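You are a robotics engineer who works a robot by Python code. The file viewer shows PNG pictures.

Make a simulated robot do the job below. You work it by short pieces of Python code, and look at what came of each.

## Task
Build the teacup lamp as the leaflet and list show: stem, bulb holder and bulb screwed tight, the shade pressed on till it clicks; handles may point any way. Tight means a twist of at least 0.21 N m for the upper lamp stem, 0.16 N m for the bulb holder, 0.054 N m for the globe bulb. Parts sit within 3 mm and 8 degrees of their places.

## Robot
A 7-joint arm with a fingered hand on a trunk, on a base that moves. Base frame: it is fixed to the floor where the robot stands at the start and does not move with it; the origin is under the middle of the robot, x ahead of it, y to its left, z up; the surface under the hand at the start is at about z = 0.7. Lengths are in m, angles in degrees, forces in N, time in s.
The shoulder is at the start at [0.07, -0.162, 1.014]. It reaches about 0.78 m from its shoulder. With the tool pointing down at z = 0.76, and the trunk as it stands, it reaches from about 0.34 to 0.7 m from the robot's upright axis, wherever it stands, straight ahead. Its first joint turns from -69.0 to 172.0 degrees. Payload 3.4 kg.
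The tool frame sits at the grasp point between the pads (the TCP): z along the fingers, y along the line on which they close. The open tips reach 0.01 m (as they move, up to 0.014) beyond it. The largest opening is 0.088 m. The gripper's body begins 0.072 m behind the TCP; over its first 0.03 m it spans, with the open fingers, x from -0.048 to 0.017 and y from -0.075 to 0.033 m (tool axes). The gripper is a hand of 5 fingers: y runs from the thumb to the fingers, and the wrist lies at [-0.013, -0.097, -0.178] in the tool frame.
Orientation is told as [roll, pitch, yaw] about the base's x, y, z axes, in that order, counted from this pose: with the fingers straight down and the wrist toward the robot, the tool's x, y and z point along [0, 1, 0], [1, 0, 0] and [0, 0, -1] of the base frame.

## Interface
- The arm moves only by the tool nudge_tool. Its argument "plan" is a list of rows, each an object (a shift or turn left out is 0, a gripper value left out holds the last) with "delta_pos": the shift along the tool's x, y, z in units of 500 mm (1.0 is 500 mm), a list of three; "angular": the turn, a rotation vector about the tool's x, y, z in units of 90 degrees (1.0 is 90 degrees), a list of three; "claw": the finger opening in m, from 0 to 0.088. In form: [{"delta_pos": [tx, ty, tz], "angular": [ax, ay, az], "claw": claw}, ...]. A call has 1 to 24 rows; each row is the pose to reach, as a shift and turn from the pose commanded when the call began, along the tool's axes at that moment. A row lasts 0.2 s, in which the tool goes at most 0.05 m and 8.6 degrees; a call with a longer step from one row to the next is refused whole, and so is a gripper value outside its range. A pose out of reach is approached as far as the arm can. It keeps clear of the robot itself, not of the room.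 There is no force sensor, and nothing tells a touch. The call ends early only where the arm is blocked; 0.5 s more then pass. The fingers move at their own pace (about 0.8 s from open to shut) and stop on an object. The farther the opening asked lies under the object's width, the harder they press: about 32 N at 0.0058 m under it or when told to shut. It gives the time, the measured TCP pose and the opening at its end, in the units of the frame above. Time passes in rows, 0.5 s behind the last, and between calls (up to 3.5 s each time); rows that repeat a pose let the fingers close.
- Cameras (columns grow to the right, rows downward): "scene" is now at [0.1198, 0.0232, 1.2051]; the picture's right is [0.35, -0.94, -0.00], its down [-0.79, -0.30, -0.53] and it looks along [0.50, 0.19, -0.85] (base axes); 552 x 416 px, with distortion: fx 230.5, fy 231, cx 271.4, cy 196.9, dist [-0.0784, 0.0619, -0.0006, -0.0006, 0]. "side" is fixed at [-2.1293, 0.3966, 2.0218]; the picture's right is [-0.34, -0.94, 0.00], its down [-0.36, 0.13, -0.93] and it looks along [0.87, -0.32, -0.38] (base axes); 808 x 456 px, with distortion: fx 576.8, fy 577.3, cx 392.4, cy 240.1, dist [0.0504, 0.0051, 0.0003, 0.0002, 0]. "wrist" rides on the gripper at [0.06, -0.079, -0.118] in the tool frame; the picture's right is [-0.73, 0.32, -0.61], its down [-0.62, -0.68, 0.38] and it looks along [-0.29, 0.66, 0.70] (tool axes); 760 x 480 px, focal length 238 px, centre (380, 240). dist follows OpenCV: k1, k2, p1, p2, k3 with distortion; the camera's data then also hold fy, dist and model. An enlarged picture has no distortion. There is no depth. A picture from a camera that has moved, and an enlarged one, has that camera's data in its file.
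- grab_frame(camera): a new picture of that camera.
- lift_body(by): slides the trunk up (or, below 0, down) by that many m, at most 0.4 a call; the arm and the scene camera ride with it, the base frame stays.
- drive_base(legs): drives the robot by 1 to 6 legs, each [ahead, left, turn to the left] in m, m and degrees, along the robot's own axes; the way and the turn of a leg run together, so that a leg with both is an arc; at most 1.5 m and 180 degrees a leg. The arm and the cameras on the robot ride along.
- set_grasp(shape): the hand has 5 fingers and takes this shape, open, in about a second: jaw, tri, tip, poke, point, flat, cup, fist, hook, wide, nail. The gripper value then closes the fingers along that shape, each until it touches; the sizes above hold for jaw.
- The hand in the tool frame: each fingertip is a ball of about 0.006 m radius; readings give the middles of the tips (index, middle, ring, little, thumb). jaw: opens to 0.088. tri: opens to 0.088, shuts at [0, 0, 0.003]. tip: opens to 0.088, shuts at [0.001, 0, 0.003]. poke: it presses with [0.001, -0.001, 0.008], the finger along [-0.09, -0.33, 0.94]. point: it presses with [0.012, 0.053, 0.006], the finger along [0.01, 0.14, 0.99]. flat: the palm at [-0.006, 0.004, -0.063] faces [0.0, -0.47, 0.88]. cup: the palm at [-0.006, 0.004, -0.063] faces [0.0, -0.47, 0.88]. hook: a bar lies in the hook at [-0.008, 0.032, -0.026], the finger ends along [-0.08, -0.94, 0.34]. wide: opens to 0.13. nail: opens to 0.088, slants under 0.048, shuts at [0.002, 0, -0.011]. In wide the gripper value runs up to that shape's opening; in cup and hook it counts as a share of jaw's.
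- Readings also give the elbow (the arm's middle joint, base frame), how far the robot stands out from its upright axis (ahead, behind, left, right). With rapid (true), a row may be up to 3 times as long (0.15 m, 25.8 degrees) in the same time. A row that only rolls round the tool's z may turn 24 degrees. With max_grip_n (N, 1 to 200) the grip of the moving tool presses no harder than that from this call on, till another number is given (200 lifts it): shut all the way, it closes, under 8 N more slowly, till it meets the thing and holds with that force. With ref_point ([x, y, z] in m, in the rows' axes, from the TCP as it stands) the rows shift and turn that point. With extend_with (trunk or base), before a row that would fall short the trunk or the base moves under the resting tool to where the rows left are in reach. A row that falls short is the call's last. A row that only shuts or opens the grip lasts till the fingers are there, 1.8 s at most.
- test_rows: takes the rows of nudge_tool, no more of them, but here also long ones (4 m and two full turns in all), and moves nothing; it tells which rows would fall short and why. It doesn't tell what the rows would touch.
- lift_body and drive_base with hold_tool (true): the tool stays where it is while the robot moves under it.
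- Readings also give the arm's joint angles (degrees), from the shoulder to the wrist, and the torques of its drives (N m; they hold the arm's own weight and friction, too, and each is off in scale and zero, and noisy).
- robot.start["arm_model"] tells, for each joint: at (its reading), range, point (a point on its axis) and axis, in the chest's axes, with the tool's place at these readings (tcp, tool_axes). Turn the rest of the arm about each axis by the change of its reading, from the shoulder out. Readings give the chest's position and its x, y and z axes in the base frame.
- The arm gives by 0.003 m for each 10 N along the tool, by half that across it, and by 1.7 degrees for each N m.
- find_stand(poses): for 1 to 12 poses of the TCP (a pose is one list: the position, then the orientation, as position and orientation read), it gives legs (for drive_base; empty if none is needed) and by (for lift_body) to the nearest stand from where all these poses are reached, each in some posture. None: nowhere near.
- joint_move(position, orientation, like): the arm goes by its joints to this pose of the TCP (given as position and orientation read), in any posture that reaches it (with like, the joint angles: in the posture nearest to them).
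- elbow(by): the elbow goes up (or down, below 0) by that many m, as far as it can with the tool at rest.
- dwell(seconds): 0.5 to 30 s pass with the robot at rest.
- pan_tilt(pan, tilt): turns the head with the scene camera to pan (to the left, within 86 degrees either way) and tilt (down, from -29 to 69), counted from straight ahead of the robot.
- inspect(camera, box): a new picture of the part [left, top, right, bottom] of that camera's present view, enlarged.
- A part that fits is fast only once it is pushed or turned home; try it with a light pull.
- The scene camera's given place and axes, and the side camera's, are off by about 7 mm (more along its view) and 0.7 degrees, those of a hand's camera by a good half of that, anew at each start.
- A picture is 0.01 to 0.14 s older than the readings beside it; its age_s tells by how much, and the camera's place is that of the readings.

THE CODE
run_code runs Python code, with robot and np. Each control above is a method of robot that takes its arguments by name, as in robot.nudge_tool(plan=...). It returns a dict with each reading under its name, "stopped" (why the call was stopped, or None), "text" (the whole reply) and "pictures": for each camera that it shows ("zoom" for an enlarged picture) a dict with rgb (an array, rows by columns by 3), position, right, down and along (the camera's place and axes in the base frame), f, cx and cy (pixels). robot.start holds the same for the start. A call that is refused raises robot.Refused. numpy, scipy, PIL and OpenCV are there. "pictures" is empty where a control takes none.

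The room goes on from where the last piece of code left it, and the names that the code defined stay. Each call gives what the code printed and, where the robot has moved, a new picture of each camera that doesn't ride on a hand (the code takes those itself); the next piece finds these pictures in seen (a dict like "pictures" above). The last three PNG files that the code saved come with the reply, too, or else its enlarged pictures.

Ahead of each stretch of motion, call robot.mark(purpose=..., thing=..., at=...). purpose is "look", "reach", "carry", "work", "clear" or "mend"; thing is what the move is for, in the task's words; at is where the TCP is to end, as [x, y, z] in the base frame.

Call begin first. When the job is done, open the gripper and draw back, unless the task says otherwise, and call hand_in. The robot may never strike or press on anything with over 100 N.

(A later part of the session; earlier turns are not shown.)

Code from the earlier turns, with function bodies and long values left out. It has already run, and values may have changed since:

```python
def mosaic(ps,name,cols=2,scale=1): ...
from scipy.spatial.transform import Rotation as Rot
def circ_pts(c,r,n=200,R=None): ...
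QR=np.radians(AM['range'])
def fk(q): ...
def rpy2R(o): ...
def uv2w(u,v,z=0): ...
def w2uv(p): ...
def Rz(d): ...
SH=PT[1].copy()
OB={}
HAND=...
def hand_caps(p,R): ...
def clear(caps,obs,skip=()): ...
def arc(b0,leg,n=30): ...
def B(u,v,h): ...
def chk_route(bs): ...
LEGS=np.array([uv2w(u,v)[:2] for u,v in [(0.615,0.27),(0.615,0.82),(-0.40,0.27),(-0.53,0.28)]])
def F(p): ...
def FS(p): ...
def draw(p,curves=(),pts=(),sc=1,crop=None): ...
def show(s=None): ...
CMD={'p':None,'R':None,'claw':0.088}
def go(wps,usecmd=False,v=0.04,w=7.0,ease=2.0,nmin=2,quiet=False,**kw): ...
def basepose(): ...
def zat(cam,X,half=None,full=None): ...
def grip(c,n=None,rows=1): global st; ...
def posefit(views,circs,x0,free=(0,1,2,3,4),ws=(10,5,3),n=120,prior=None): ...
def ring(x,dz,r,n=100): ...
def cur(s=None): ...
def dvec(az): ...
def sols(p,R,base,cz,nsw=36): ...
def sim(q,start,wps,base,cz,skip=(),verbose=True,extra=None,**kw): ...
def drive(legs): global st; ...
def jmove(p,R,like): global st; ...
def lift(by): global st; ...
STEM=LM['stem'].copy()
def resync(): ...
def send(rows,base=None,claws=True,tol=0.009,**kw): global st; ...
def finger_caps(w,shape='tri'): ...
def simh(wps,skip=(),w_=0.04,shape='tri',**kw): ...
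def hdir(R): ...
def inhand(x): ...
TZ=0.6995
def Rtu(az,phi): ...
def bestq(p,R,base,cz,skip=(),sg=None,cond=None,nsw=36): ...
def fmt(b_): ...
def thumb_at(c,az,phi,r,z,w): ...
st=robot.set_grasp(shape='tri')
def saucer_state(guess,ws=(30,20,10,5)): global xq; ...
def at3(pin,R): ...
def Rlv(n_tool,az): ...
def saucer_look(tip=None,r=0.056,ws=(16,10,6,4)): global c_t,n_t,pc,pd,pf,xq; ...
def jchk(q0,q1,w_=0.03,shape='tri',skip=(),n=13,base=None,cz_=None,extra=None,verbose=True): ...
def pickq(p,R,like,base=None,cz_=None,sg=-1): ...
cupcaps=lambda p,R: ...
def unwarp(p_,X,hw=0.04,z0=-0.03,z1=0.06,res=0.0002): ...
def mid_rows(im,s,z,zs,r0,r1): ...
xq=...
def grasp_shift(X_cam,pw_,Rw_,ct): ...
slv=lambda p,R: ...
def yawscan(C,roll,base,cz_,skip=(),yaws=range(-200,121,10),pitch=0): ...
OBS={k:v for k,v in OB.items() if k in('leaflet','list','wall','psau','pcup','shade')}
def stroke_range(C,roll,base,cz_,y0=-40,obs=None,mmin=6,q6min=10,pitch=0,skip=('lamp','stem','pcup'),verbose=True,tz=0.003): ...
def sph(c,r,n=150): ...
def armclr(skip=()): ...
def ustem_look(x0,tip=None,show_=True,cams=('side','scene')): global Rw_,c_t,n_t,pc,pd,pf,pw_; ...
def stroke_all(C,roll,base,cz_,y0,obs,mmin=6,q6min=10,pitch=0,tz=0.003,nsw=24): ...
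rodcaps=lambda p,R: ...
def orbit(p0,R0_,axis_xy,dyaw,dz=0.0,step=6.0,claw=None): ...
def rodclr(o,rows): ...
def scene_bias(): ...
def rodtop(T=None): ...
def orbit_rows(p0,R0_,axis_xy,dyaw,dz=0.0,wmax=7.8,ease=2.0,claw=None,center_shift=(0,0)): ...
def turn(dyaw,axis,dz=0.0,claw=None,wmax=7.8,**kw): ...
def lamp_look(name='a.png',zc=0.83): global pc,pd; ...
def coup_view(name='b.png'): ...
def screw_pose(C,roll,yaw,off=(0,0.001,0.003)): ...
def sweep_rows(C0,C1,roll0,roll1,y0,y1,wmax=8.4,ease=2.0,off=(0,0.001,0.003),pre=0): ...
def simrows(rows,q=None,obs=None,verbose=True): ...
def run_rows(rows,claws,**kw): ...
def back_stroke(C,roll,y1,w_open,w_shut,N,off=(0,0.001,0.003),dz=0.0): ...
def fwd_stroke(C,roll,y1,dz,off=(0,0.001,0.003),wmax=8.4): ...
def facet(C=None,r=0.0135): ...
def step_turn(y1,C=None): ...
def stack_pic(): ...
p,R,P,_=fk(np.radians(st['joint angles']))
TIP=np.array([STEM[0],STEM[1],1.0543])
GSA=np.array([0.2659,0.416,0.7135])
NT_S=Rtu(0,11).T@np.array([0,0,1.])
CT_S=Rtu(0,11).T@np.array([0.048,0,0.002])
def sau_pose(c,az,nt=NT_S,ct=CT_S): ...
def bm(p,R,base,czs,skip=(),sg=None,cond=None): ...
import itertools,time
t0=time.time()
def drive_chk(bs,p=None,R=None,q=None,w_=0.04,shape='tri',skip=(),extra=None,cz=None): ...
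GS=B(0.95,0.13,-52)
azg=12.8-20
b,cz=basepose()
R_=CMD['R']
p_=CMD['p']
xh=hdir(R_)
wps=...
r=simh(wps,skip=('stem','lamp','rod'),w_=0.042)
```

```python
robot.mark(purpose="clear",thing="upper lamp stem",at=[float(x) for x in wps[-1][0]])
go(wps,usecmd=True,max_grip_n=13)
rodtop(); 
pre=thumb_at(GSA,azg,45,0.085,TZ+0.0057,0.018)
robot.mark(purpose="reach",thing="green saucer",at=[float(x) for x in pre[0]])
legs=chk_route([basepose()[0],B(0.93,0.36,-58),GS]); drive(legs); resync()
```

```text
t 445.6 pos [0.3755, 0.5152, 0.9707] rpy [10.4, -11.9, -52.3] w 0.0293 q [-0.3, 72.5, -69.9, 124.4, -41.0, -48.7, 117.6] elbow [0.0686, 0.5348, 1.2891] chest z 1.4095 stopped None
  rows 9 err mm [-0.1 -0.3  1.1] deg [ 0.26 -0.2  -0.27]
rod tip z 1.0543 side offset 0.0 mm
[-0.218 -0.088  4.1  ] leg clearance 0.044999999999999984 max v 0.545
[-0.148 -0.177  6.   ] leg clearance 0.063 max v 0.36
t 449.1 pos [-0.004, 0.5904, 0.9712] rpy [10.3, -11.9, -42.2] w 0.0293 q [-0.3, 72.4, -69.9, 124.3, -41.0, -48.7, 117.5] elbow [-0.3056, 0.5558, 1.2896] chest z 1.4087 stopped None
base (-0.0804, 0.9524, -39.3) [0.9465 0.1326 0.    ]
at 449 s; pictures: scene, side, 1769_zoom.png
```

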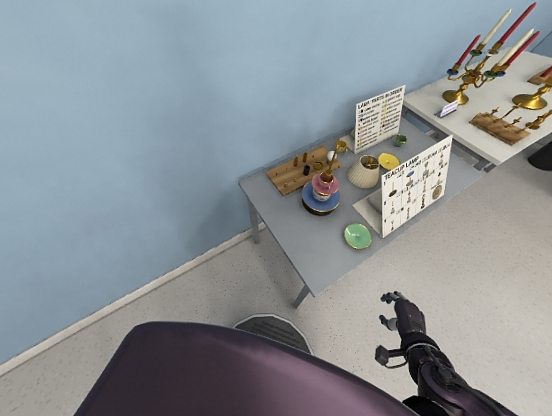

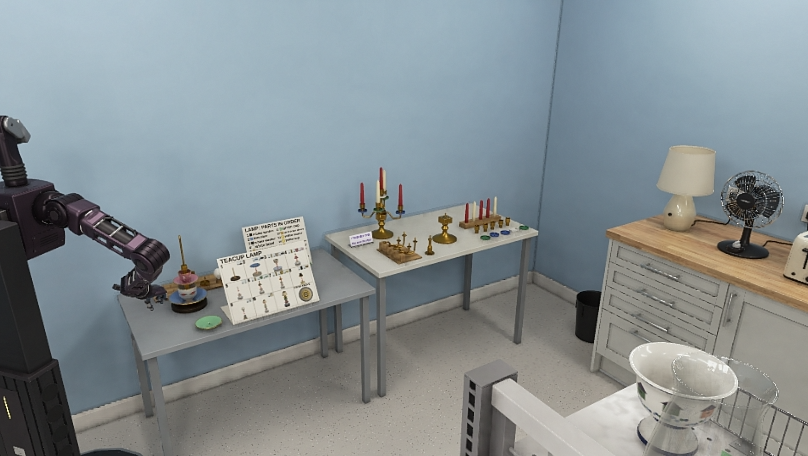

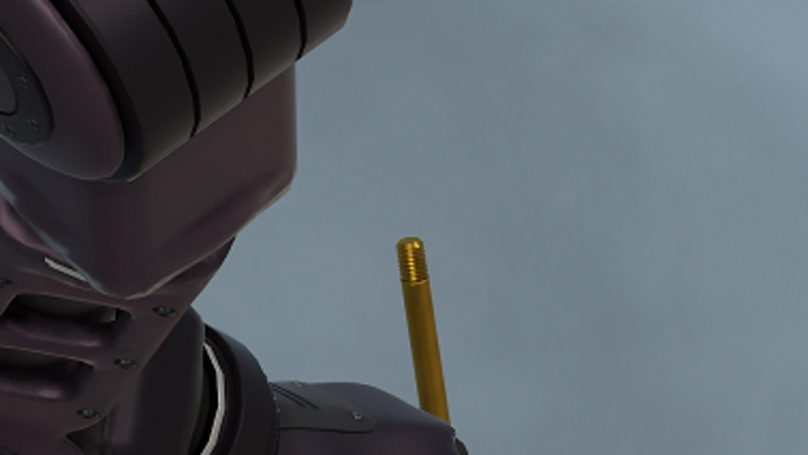

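```python
pc=F(zat('scene',GSA,half=26));pd=FS(zat('side',GSA,half=24))
xg=posefit([pc,pd],[(None,0,0.056,'gold2',None)],np.r_[GSA,0,0],ws=(20,10,5));print(xg[:3],np.degrees(xg[3:]),posefit.err)
for p_ in(pc,pd):
    x_=posefit([p_],[(None,0,0.056,'gold2',None)],np.r_[GSA,0,0],free=(0,1),ws=(20,10,5));print(x_[:3],posefit.err)
pc2=F(zat('scene',TIP-[0,0,0.1],half=40))
mosaic([draw(pc,[ring(xg,0,0.056)]),draw(pd,[ring(xg,0,0.056)]),draw(pc2,[circ_pts(np.array([0.4825,0.49,0.8364]),0.056)],pts=[TIP])],'a.png')
b,cz=basepose();CZ=1.05;dz=cz-CZ
hov=(pre[0]-dvec(azg)*0.02+[0,0,0.035],pre[1]);qh=bestq(*hov,b,CZ,('gsaucer',),sg=1)[1];print(qh.round(),dz)
jchk(st['joint angles'],qh)
```

```text
[0.2648 0.4158 0.7137] [-0.0044 -0.1303] (0.2, 153)
[0.2649 0.4155 0.7135] (0.16, 106)
[0.2653 0.4159 0.7135] (0.31, 60)
[ 56.  70. -96.  94.  69.  29.   4.] 0.3587
0.0 [0.001 0.594 0.971] [ 10. -12. -42.] hand 0.285 table arm 0.431 table
0.08 [-0.001  0.594  0.954] [  8.  -7. -36.] hand 0.267 table arm 0.425 table
0.17 [-0.     0.595  0.943] [  7.  -2. -30.] hand 0.254 table arm 0.420 table
0.25 [0.004 0.595 0.937] [  8.   0. -25.] hand 0.247 table arm 0.416 table
0.33 [0.013 0.594 0.938] [ 10.   1. -20.] hand 0.244 table arm 0.414 table
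0.42 [0.027 0.589 0.943] [ 12.   0. -16.] hand 0.245 table arm 0.413 table
0.5 [0.044 0.581 0.953] [ 14.  -3. -12.] hand 0.251 table arm 0.414 table
0.58 [0.065 0.569 0.968] [15. -8. -9.] hand 0.264 table arm 0.416 table
0.67 [0.088 0.552 0.988] [ 15. -14.  -8.] hand 0.280 table arm 0.420 table
0.75 [0.112 0.53  1.012] [ 14. -21.  -7.] hand 0.283 leaflet arm 0.419 leaflet
0.83 [0.135 0.501 1.041] [ 11. -29.  -7.] hand 0.262 leaflet arm 0.411 leaflet
0.92 [0.155 0.467 1.075] [  6. -37.  -7.] hand 0.245 leaflet arm 0.405 leaflet
1.0 [0.17  0.428 1.112] [ -0. -45.  -7.] hand 0.243 leaflet arm 0.402 leaflet
at 449 s; pictures: a.png
```

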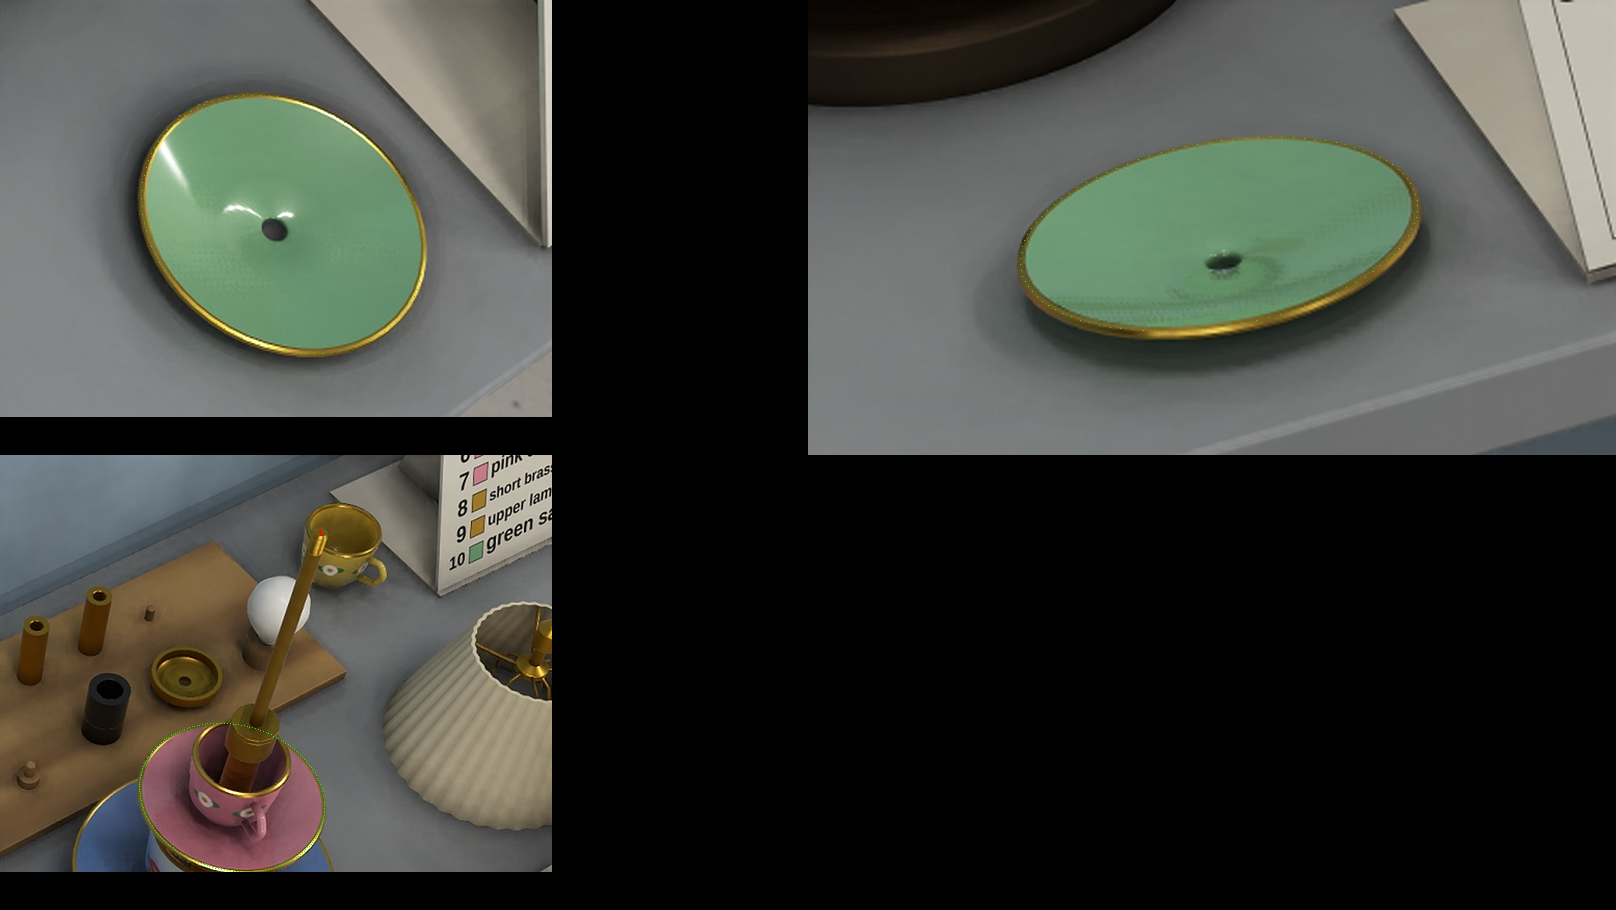

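```python
GSA=np.array([0.2650,0.4157,0.7135]);d=dvec(azg);lft=dvec(azg+90)
pre=thumb_at(GSA,azg,45,0.077,TZ+0.0057,0.018);hov=(pre[0]-d*0.012+[0,0,0.03],pre[1]);fin=thumb_at(GSA,azg,45,0.028,TZ+0.0057,0.018)
pin=fin[0]+fin[1]@[0,0,0.003]
seq=[pre,fin,at3(pin+[0,0,0.02],Rtu(azg,30)),at3(pin+lft*0.008+[0,0,0.06],Rtu(azg,18)),at3(pin+lft*0.02+[0,0,0.11],Rtu(azg,12)),(pin+lft*0.05+[0.02,0,0.33],Rtu(azg,11)),sau_pose(TIP+[0,0,0.03],azg),sau_pose([TIP[0],TIP[1],0.9215],azg)]
for CZ_ in (1.03,1.06):
  for x in sols(*hov,b,CZ_,36):
    if x[0][5]<0 or x[3]<30: continue
    print(CZ_,x[0].round().astype(int),end=' -> ');sim(x[0],hov,seq,b,CZ_,skip=('gsaucer','table'),extra=finger_caps(0.004))
```

```text
1.03 [ 59  69 -97  94  71  26   3] -> q [ 65  31 -81  73  86  38 -17] margin 26 err 0.000 |q6|min 25 dq 9 ez 0.91 arm 0.137 leaflet hand 0.030 pcup rows 23
1.03 [ 41  68 -72  94  56  19  12] -> q [ 54  27 -60  73  67  26 -12] margin 35 err 0.000 |q6|min 9 dq 31 ez 0.87 arm 0.137 leaflet hand 0.030 pcup rows 23
1.03 [ 26  65 -51  94  31  14  32] -> q [ 45  21 -41  73  34  17   8] margin 35 err 0.000 |q6|min 0 dq 8 ez 0.83 arm 0.137 leaflet hand 0.030 pcup rows 23
1.03 [ 16  60 -35  94 -10  12  68] -> q [ 40  13 -26  73 -16  15  47] margin 35 err 0.000 |q6|min 0 dq 8 ez 0.79 arm 0.137 psau hand 0.030 pcup rows 23
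1.03 [ 10  54 -22  94 -45  16  97] -> q [ 37   5 -13  73 -52  21  73] margin 28 err 0.000 |q6|min 0 dq 9 ez 0.76 arm 0.137 psau hand 0.030 pcup rows 23
1.03 [  7  48 -12  94 -64  22 111] -> q [ 36   0  -4  73 -68  27  81] margin 23 err 0.000 |q6|min 1 dq 18 ez 0.75 arm 0.137 psau hand 0.030 pcup rows 23
1.03 [  5  41  -4  94 -76  30 117] -> q [  54   27  -60   73 -113  -26  168] margin 4 err 0.000 |q6|min 1 dq 34 ez 0.75 arm 0.137 psau hand 0.030 pcup rows 23
1.03 [  5  34   3  94 -84  37 119] -> q [  53   27  -59   73 -115  -25  169] margin 3 err 0.000 |q6|min 6 dq 21 ez 0.75 arm 0.137 psau hand 0.030 pcup rows 23
1.03 [  6  28  10  94 -91  45 120] -> q [ 36   0  -4  73 -68  27  82] margin 19 err 0.000 |q6|min 9 dq 28 ez 0.75 arm 0.137 psau hand 0.030 pcup rows 23
1.06 [  7  21  16  89 -92  51 112] -> q [ 35  -5   4  69 -70  34  75] margin 18 err 0.000 |q6|min 22 dq 17 ez 0.77 arm 0.137 psau hand 0.030 pcup rows 23
1.06 [  69   64 -116   89   78   37    0] -> q [ 71  29 -99  69  93  50 -13] margin 15 err 0.000 |q6|min 36 dq 8 ez 0.94 arm 0.137 leaflet hand 0.030 pcup rows 23
1.06 [ 54  66 -95  89  68  29   4] -> q [ 62  29 -81  69  80  40 -13] margin 23 err 0.000 |q6|min 25 dq 8 ez 0.91 arm 0.137 leaflet hand 0.030 pcup rows 23
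1.06 [ 39  65 -73  89  54  23  12] -> q [ 54  26 -65  69  65  32  -8] margin 31 err 0.000 |q6|min 7 dq 26 ez 0.89 arm 0.137 leaflet hand 0.030 pcup rows 23
1.06 [ 26  62 -54  89  32  18  28] -> q [ 46  21 -47  69  40  24   5] margin 37 err 0.000 |q6|min 1 dq 8 ez 0.86 arm 0.137 psau hand 0.030 pcup rows 23
1.06 [ 16  58 -38  89   1  15  54] -> q [ 39  14 -29  69  -1  20  33] margin 37 err 0.000 |q6|min 1 dq 8 ez 0.82 arm 0.137 psau hand 0.030 pcup rows 23
1.06 [ 11  52 -26  89 -31  17  80] -> q [ 36   7 -16  69 -36  23  57] margin 30 err 0.000 |q6|min 1 dq 8 ez 0.80 arm 0.137 psau hand 0.030 pcup rows 23
1.06 [  7  46 -15  89 -53  22  97] -> q [ 35   1  -5  69 -56  28  69] margin 24 err 0.000 |q6|min 1 dq 11 ez 0.78 arm 0.137 psau hand 0.030 pcup rows 23
1.06 [  5  40  -7  89 -67  29 106] -> q [ 35  -3   1  69 -66  32  74] margin 20 err 0.000 |q6|min 1 dq 16 ez 0.78 arm 0.137 psau hand 0.030 pcup rows 23
1.06 [  5  33   1  89 -77  36 110] -> q [ 35  -4   1  69 -66  32  74] margin 19 err 0.000 |q6|min 7 dq 30 ez 0.78 arm 0.137 psau hand 0.030 pcup rows 23
1.06 [  6  27   9  89 -85  43 112] -> q [ 35  -3   1  69 -65  32  73] margin 20 err 0.000 |q6|min 8 dq 23 ez 0.77 arm 0.137 psau hand 0.030 pcup rows 23
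at 449 s; pictures: none, as the robot has not moved
```

```python
CZ=1.035;b,cz=basepose();dz=cz-CZ
qh=pickq(*hov,[50,68,-85,94,64,22,7],cz_=CZ,sg=1);print(qh.round(),jchk(st['joint angles'],qh,verbose=False))
robot.mark(purpose="reach",thing="green saucer",at=[float(x) for x in pre[0]])
jmove(hov[0]+[0,0,dz],hov[1],qh); lift(-dz); p,R=cur(); print('err',((p-CMD['p'])*1e3).round(1),np.degrees(Rot.from_matrix(R@CMD['R'].T).as_rotvec()).round(2)); resync()
saucer_state(GSA,ws=(20,10,5))
```

```text
[ 49.  69. -84.  93.  64.  23.   7.] [0.2361 0.3929]
t 452.4 pos [0.1861, 0.426, 1.1216] rpy [-0.2, -45.1, -6.9] w 0.0293 q [45.5, 67.9, -79.2, 94.3, 63.6, 21.1, 5.3] elbow [-0.2233, 0.5014, 1.3136] chest z 1.4093 stopped None
err [0.3 0.3 0.1] [-0.13 -0.08  0.12]
t 457.5 pos [0.1862, 0.4277, 0.7502] rpy [-0.2, -45.1, -6.9] w 0.0293 q [45.5, 67.9, -79.2, 94.3, 63.6, 21.1, 5.3] elbow [-0.2223, 0.5006, 0.9406] chest z 1.0369 stopped None
err [0.8 0.9 2.2] [-0.18 -0.08  0.14]
saucer [0.2649 0.416  0.7138] tilt [-0.4 -0.1] (0.22, 153) tips r [0.0618 0.0619 0.1175 0.1243 0.0928] h [0.0627 0.0634 0.0788 0.0822 0.0328]
at 458 s; pictures: scene, side, a.png
```

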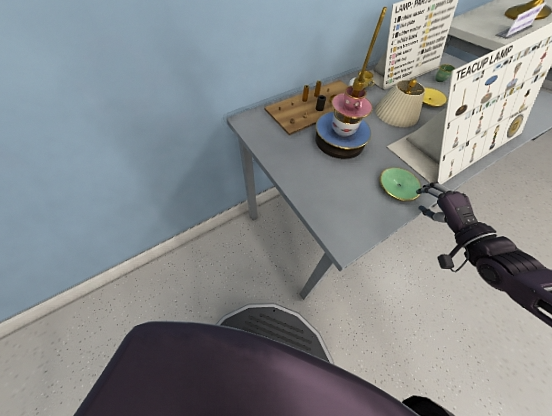

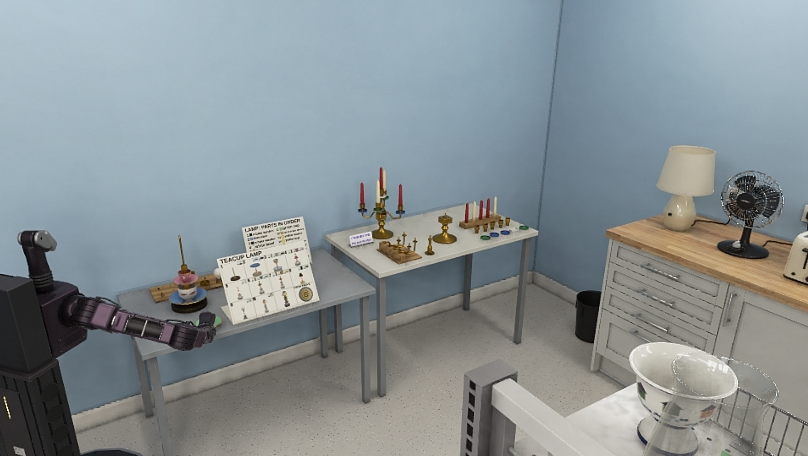

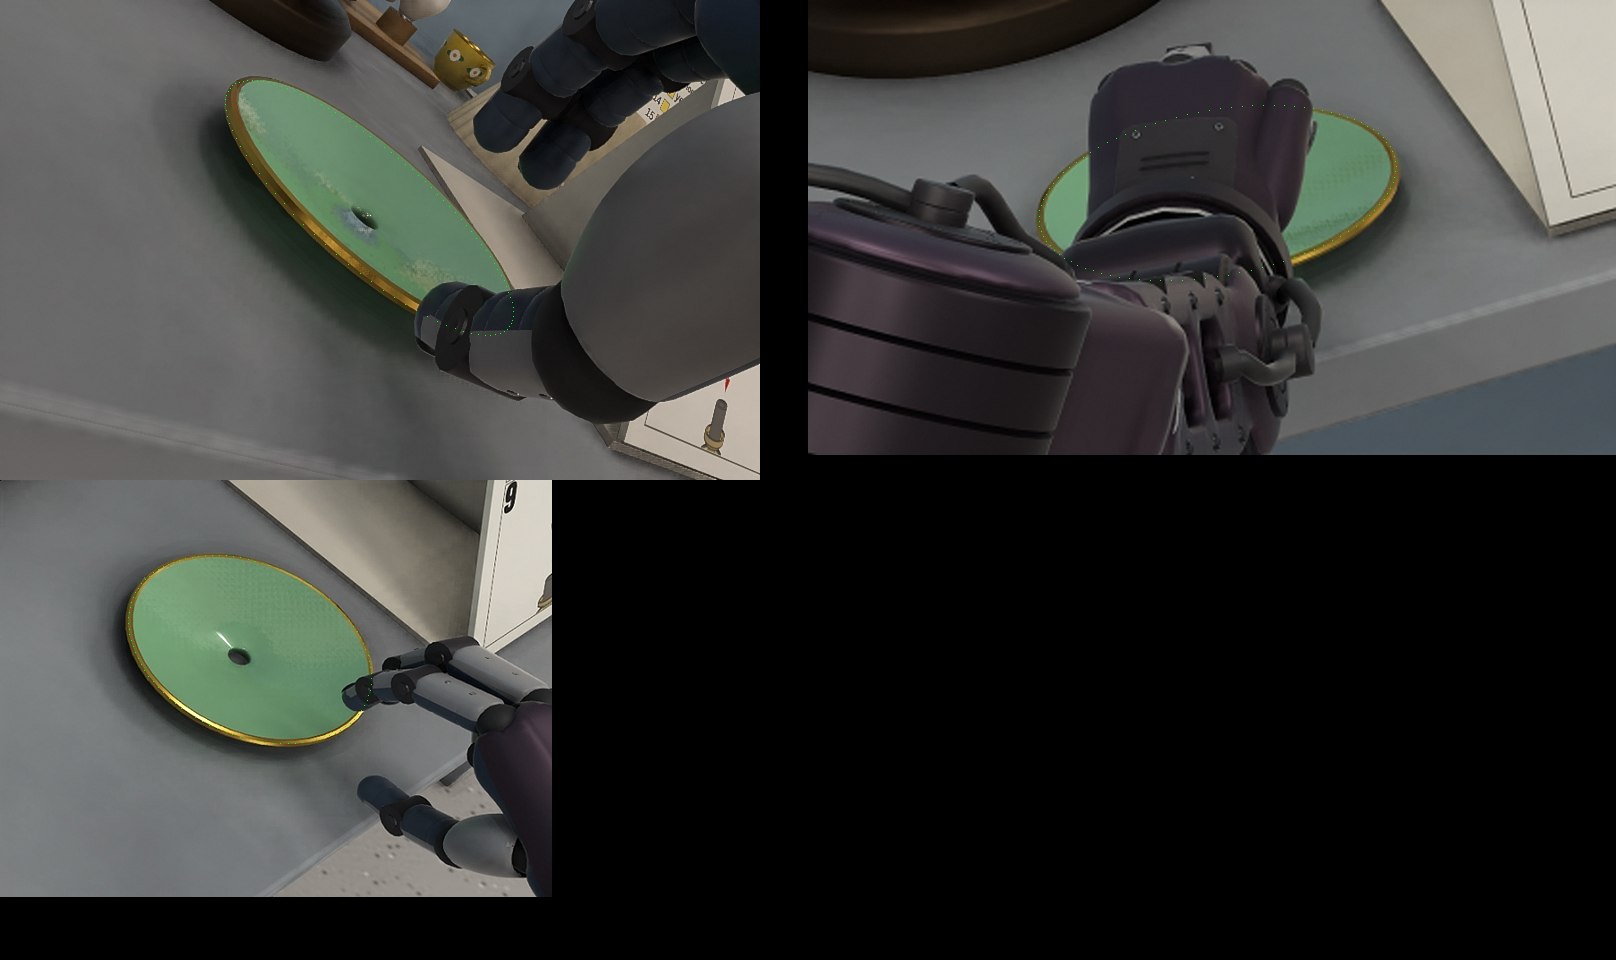

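```python
go([(pre[0]+[0,0,0.006],pre[1],0.018,0.015),(pre[0],pre[1],0.018,0.004)],usecmd=True,max_grip_n=13)
saucer_state(GSA,ws=(20,10,5));print(st['joint torques'])
```

```text
t 459.2 pos [0.1967, 0.4242, 0.7159] rpy [0.1, -44.8, -7.6] w 0.0155 q [44.2, 62.9, -80.5, 87.3, 61.2, 23.8, 6.7] elbow [-0.206, 0.5056, 0.9217] chest z 1.037 stopped None
  rows 6 err mm [-1.2  0.4 -1.2] deg [ 0.12  0.2  -0.32]
saucer [0.2648 0.416  0.7138] tilt [-0.3 -0.2] (0.27, 155) tips r [0.055  0.0572 0.1076 0.1143 0.0751] h [0.0251 0.0258 0.0454 0.0488 0.0075]
[7.67, 4.67, 3.24, 0.31, 0.11, 0.24, 0.13]
at 459 s; pictures: scene, side, a.png
```

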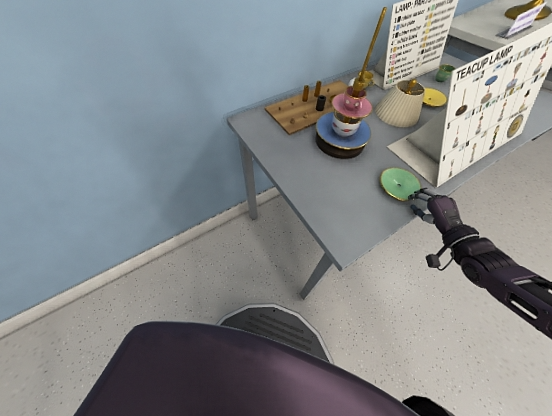

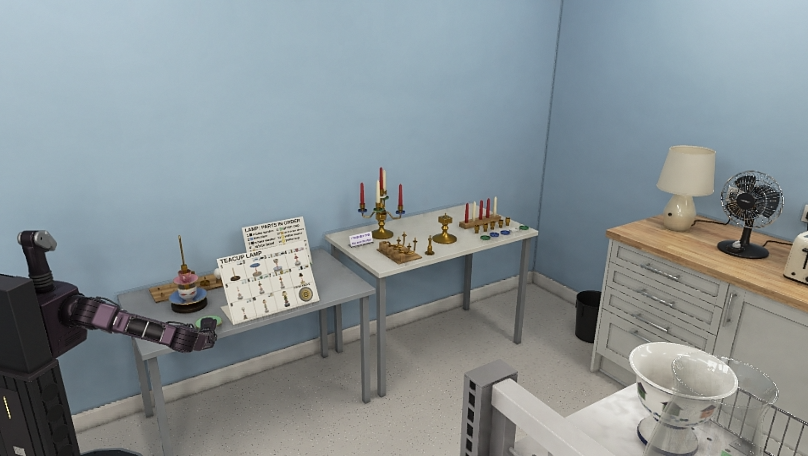

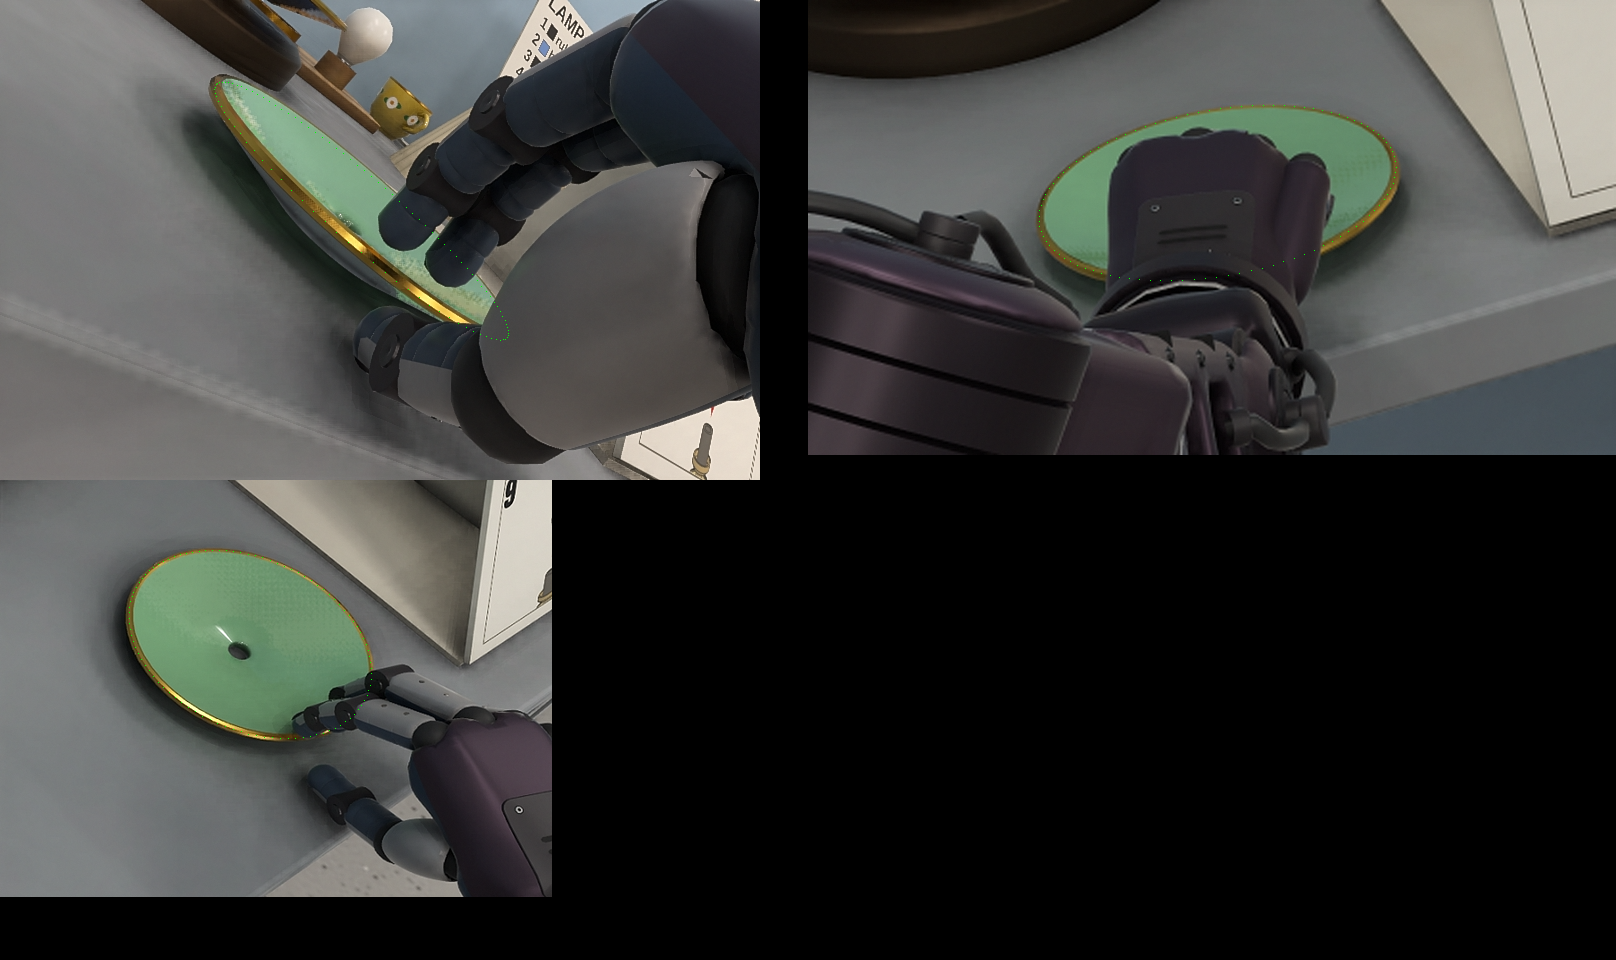

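```python
send([(CMD['p']+d*0.049,CMD['R'],0.018)],(CMD['p'],CMD['R']),claws=False);show()
saucer_state(GSA+d*0.022,ws=(40,25,10,5))
```

```text
t 460.0 pos [0.2456, 0.4153, 0.7191] rpy [0.2, -45.0, -7.8] w 0.0168 q [49.2, 55.3, -81.4, 79.8, 58.4, 20.9, 10.9] elbow [-0.1634, 0.5015, 0.9109] chest z 1.0363 stopped None
saucer [0.2847 0.4142 0.7153] tilt [-0.5  3.6] (0.18, 147) tips r [0.0257 0.0296 0.0803 0.0878 0.0491] h [0.0283 0.029  0.0485 0.0518 0.0077]
at 460 s; pictures: scene, side, a.png
```

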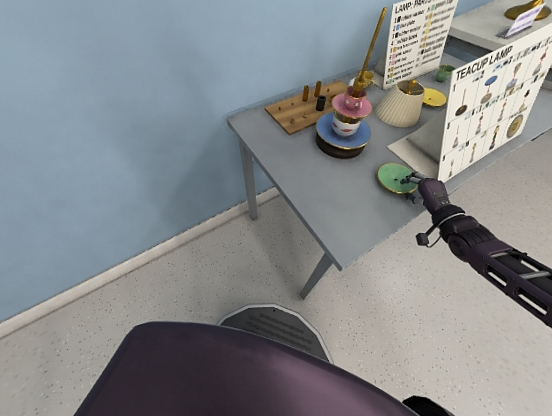

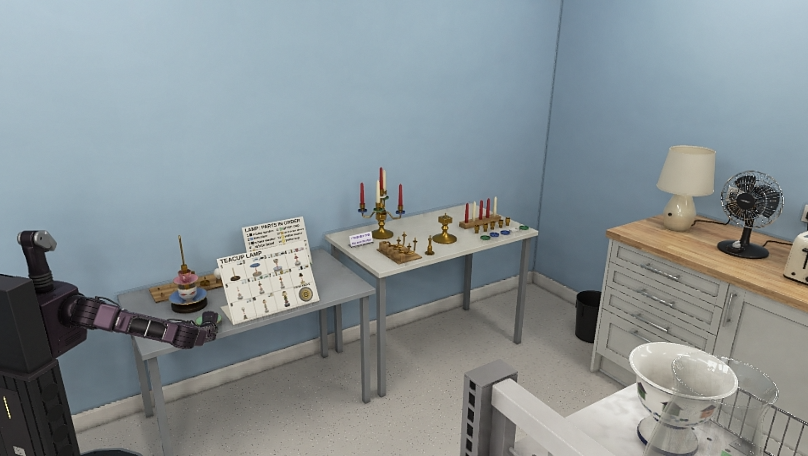

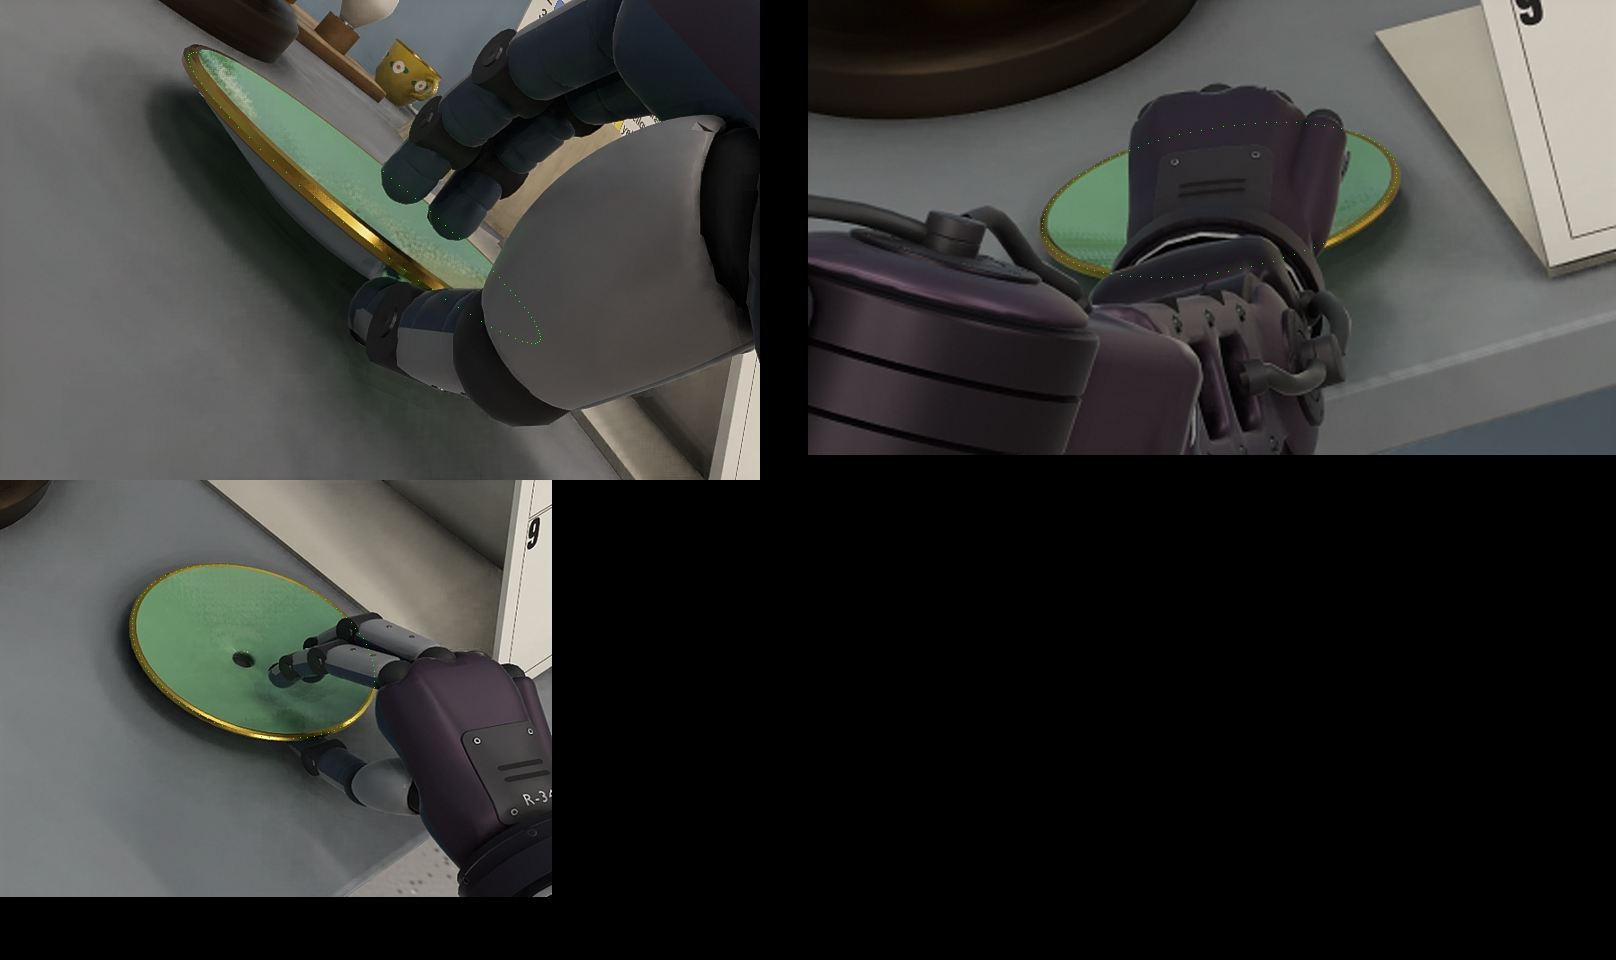

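```python
grip(0,13)
saucer_state(xq[:3]+[0,0,0.004],ws=(40,25,10,5)); print(inhand(xq))
```

```text
grip w 0.004 tips [[0.006, 0.0009, 0.0024], [-0.0078, 0.0037, 0.0016], [-0.0211, -0.0057, -0.0546], [-0.0294, -0.0063, -0.0591], [0.0001, -0.0109, 0.0018]] stopped None
saucer [0.2852 0.4134 0.715 ] tilt [1.5 2.1] (0.18, 147) tips r [0.0383 0.0384 0.0867 0.0928 0.0471] h [0.0161 0.0187 0.0517 0.0545 0.0082]
(array([0.0033, 0.0275, 0.0299]), array([-0.0198,  0.734 , -0.6788]))
at 462 s; pictures: scene, side, a.png
```

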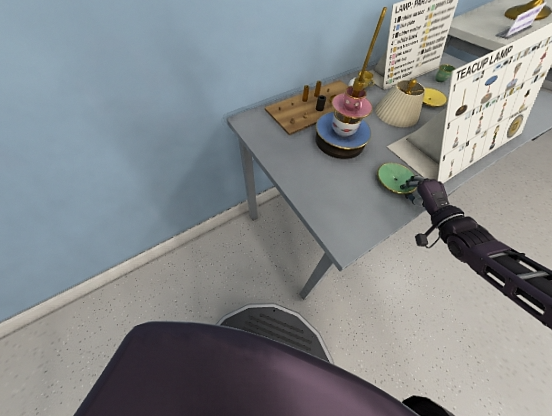

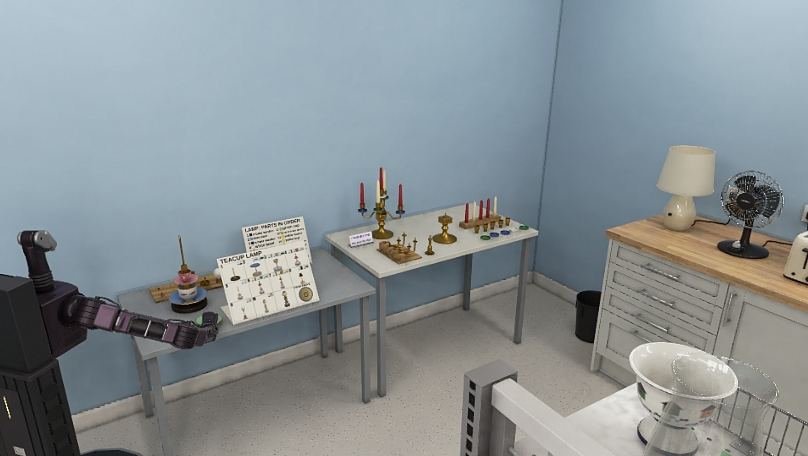

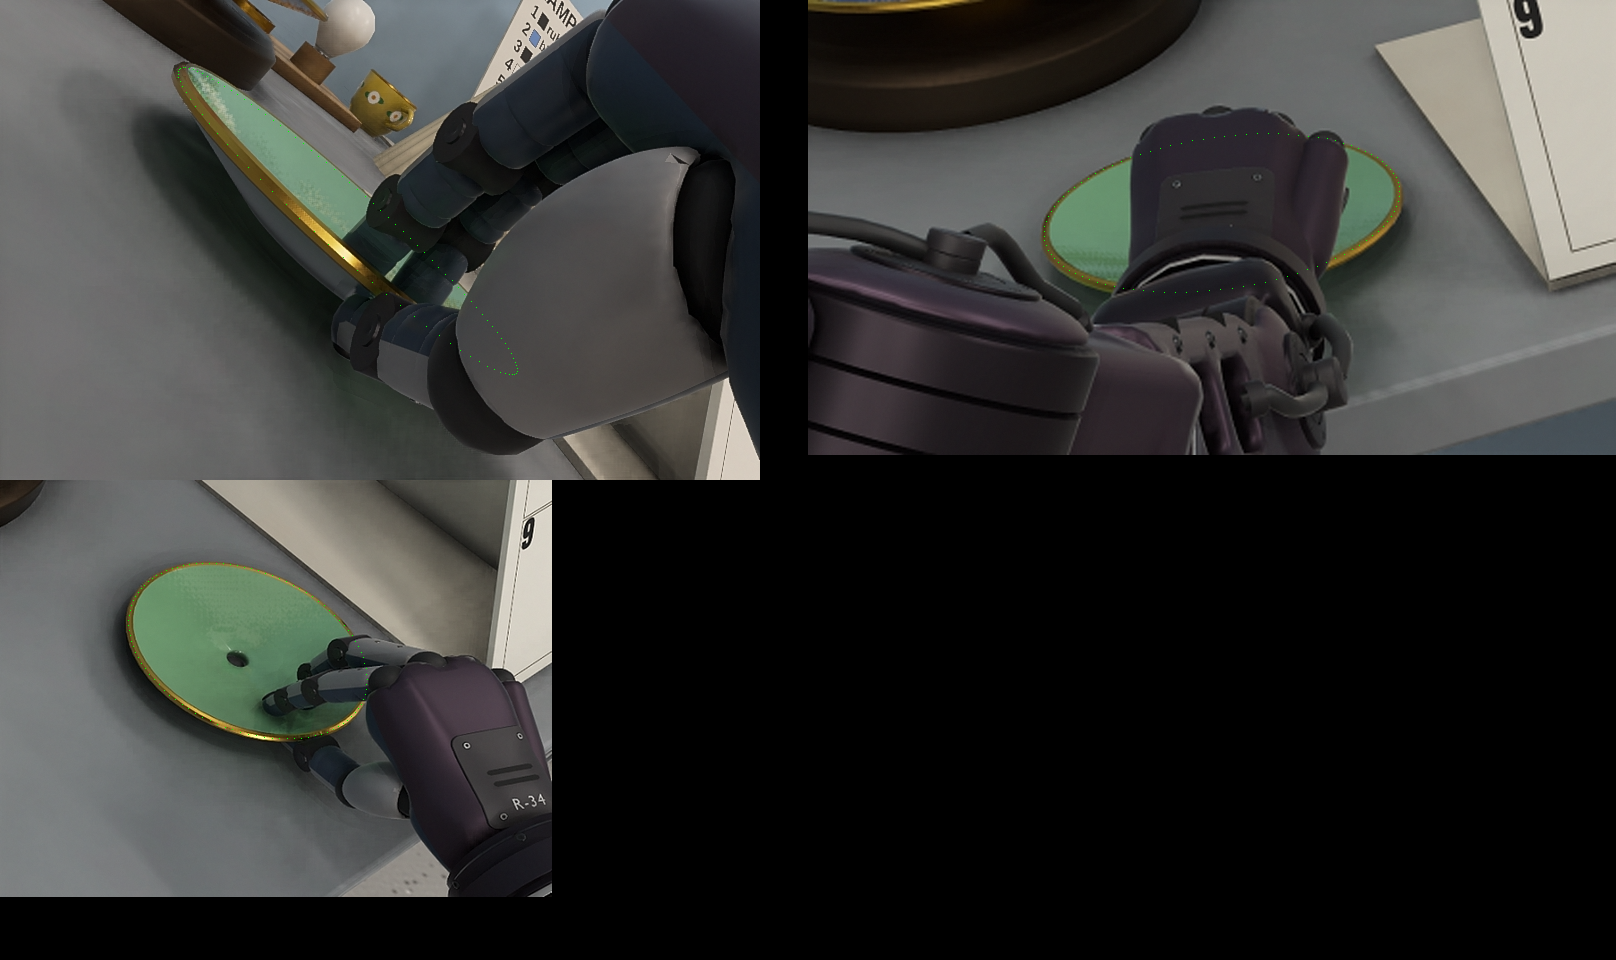

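```python
pin=CMD['p']+CMD['R']@[0,0,0.003]
wps=[at3(pin+[0,0,0.02],Rtu(azg,30))+(None,0.012),at3(pin+lft*0.008+[0,0,0.06],Rtu(azg,18))+(None,0.02),at3(pin+lft*0.025+[0,0,0.12],Rtu(azg,12))+(None,0.025)]
b,cz=basepose();r=sim(st['joint angles'],(CMD['p'],CMD['R']),wps,b,cz,skip=('gsaucer',),w=5)
if r['m']>10 and r['hand'][0]>0.004:
    robot.mark(purpose="carry",thing="green saucer",at=[0.44,0.496,0.922])
    go(wps,usecmd=True,w=5)
    c_t,n_t=CT_S*0.9,NT_S;saucer_look(TIP,ws=(50,30,16,8,4))
```

```text
q [ 41  55 -71  86  63  49   1] margin 32 err 0.000 |q6|min 22 dq 6 ez 0.88 arm 0.068 table hand 0.021 table rows 10
t 465.4 pos [0.2475, 0.4424, 0.834] rpy [0.7, -78.0, -8.0] w 0.0 q [41.2, 55.3, -71.1, 86.7, 64.1, 48.3, -0.3] elbow [-0.1763, 0.5105, 0.8943] chest z 1.0362 stopped None
  rows 10 err mm [-1.3 -0.7 -1.8] deg [ 0.09 -0.03 -0.17]
c [0.2915 0.4455 0.8292] tilt [-11.8   8.1] (0.22, 91) foot-tip [-193.   -48.2 -238.7]
c_t [0.0089 0.0039 0.0437] n_t [ 0.2225  0.9707 -0.0905] [[0.0098, -0.0002, 0.0029], [-0.0049, 0.0043, 0.0031], [-0.0004, -0.0093, 0.0012]]
at 465 s; pictures: scene, side, a.png
```

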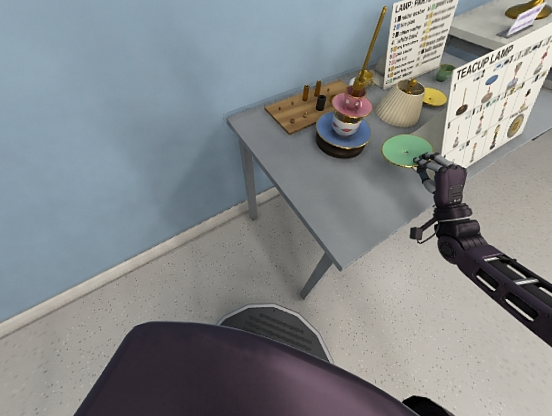

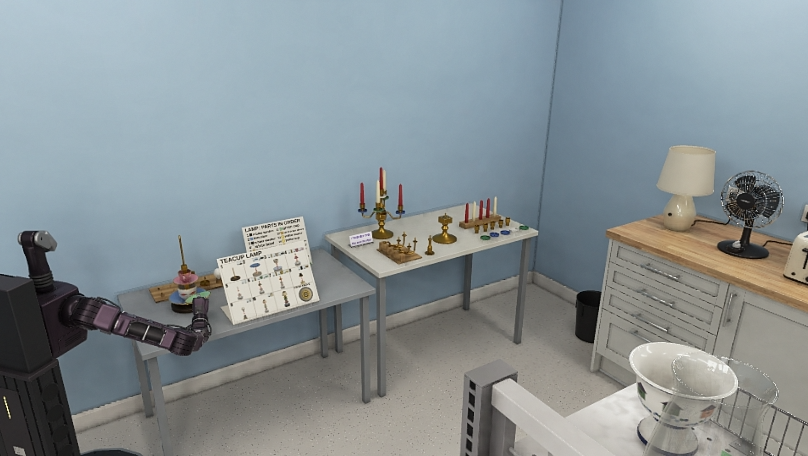

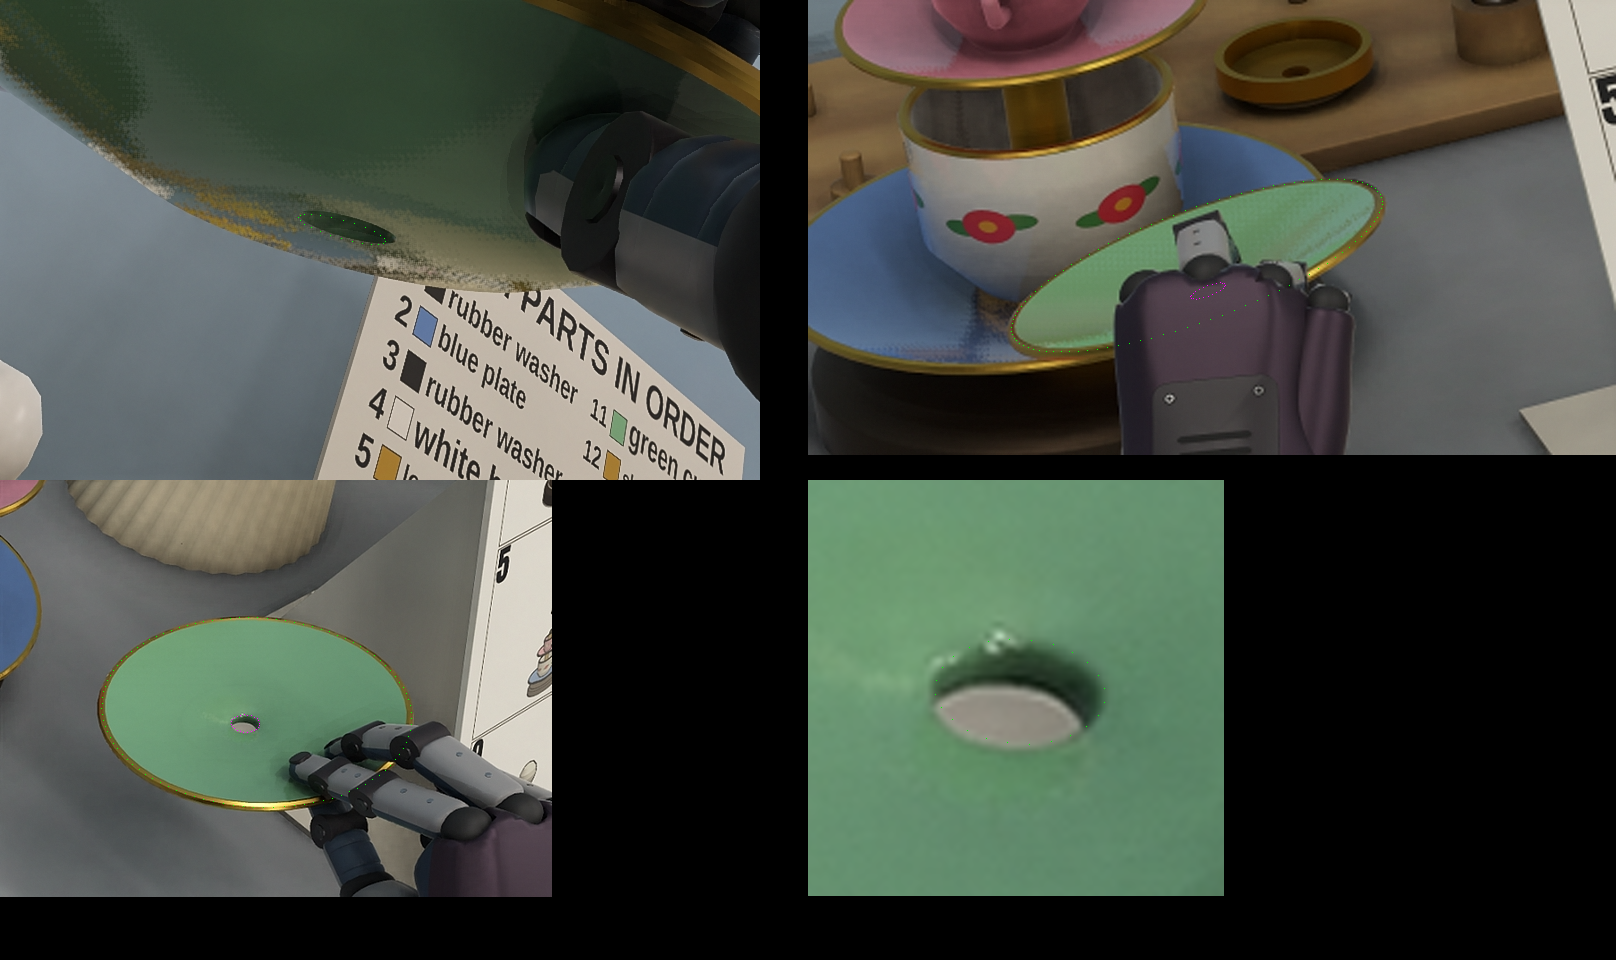

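```python
def sau_caps(p,R):
    c=p+R@c_t;n=R@n_t;a=np.cross(n,[1,0,0]);a/=np.linalg.norm(a);b_=np.cross(n,a);out=[]
    for t in np.radians([0,30,60,90,120,150]):
        e=(a*np.cos(t)+b_*np.sin(t))*0.054;out.append((c-e,c+e,0.004))
    return out+[(c-n*0.009-a*0.015,c-n*0.009+a*0.015,0.005)]
tg=sau_pose(TIP+[0,0,0.014+0.016],azg,n_t,c_t)
p0=CMD['p'];wps=[(p0+[0.035,0.025,0.10],tg[1]),(np.array([tg[0][0]-0.085,tg[0][1]+0.005,tg[0][2]+0.004]),tg[1]),(tg[0],tg[1],None,0.03)]
ex=lambda p,R:finger_caps(0.004)(p,R)+sau_caps(p,R)
b,cz=basepose();r=sim(st['joint angles'],(CMD['p'],CMD['R']),wps,b,cz,skip=('gsaucer',),extra=ex,v=0.035,w=5)
dn=sau_pose([TIP[0],TIP[1],0.9215],azg,n_t,c_t);r2=sim(r['q'],r['end'],[dn],b,cz,skip=('gsaucer','rod','stem','lamp'),extra=finger_caps(0.004))
if r['m']>10 and r['hand'][0]>0.008 and r2['m']>10:
    go(wps,usecmd=True,v=0.035,w=5);saucer_look(TIP,ws=(30,16,8,4))
```

```text
q [ 66  28 -57  83 117  24 -46] margin 33 err 0.000 |q6|min 24 dq 10 ez 0.89 arm 0.077 table hand 0.020 rod rows 13
q [ 54  24 -64  68  77  38  -9] margin 43 err 0.000 |q6|min 24 dq 10 ez 0.87 arm 0.092 table hand 0.027 pcup rows 7
t 468.4 pos [0.4368, 0.4855, 1.0805] rpy [68.5, -75.9, -76.3] w 0.001 q [67.3, 28.2, -59.3, 82.9, 117.1, 25.9, -44.1] elbow [0.0009, 0.5151, 0.9414] chest z 1.0367 stopped None
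  rows 13 err mm [-1.6 -3.6 -1.6] deg [ 0.24 -0.16 -0.01]
c [0.5033 0.4834 1.0722] tilt [13.5 -0.1] (0.06, 32) foot-tip [20.8 -4.3  4.3]
c_t [ 0.0059 -0.0042  0.0672] n_t [-0.0039  0.9983 -0.0585] [[0.008, 0.0025, 0.0029], [-0.0071, 0.0037, 0.0018], [0.0019, -0.01, 0.002]]
at 468 s; pictures: scene, side, a.png
```

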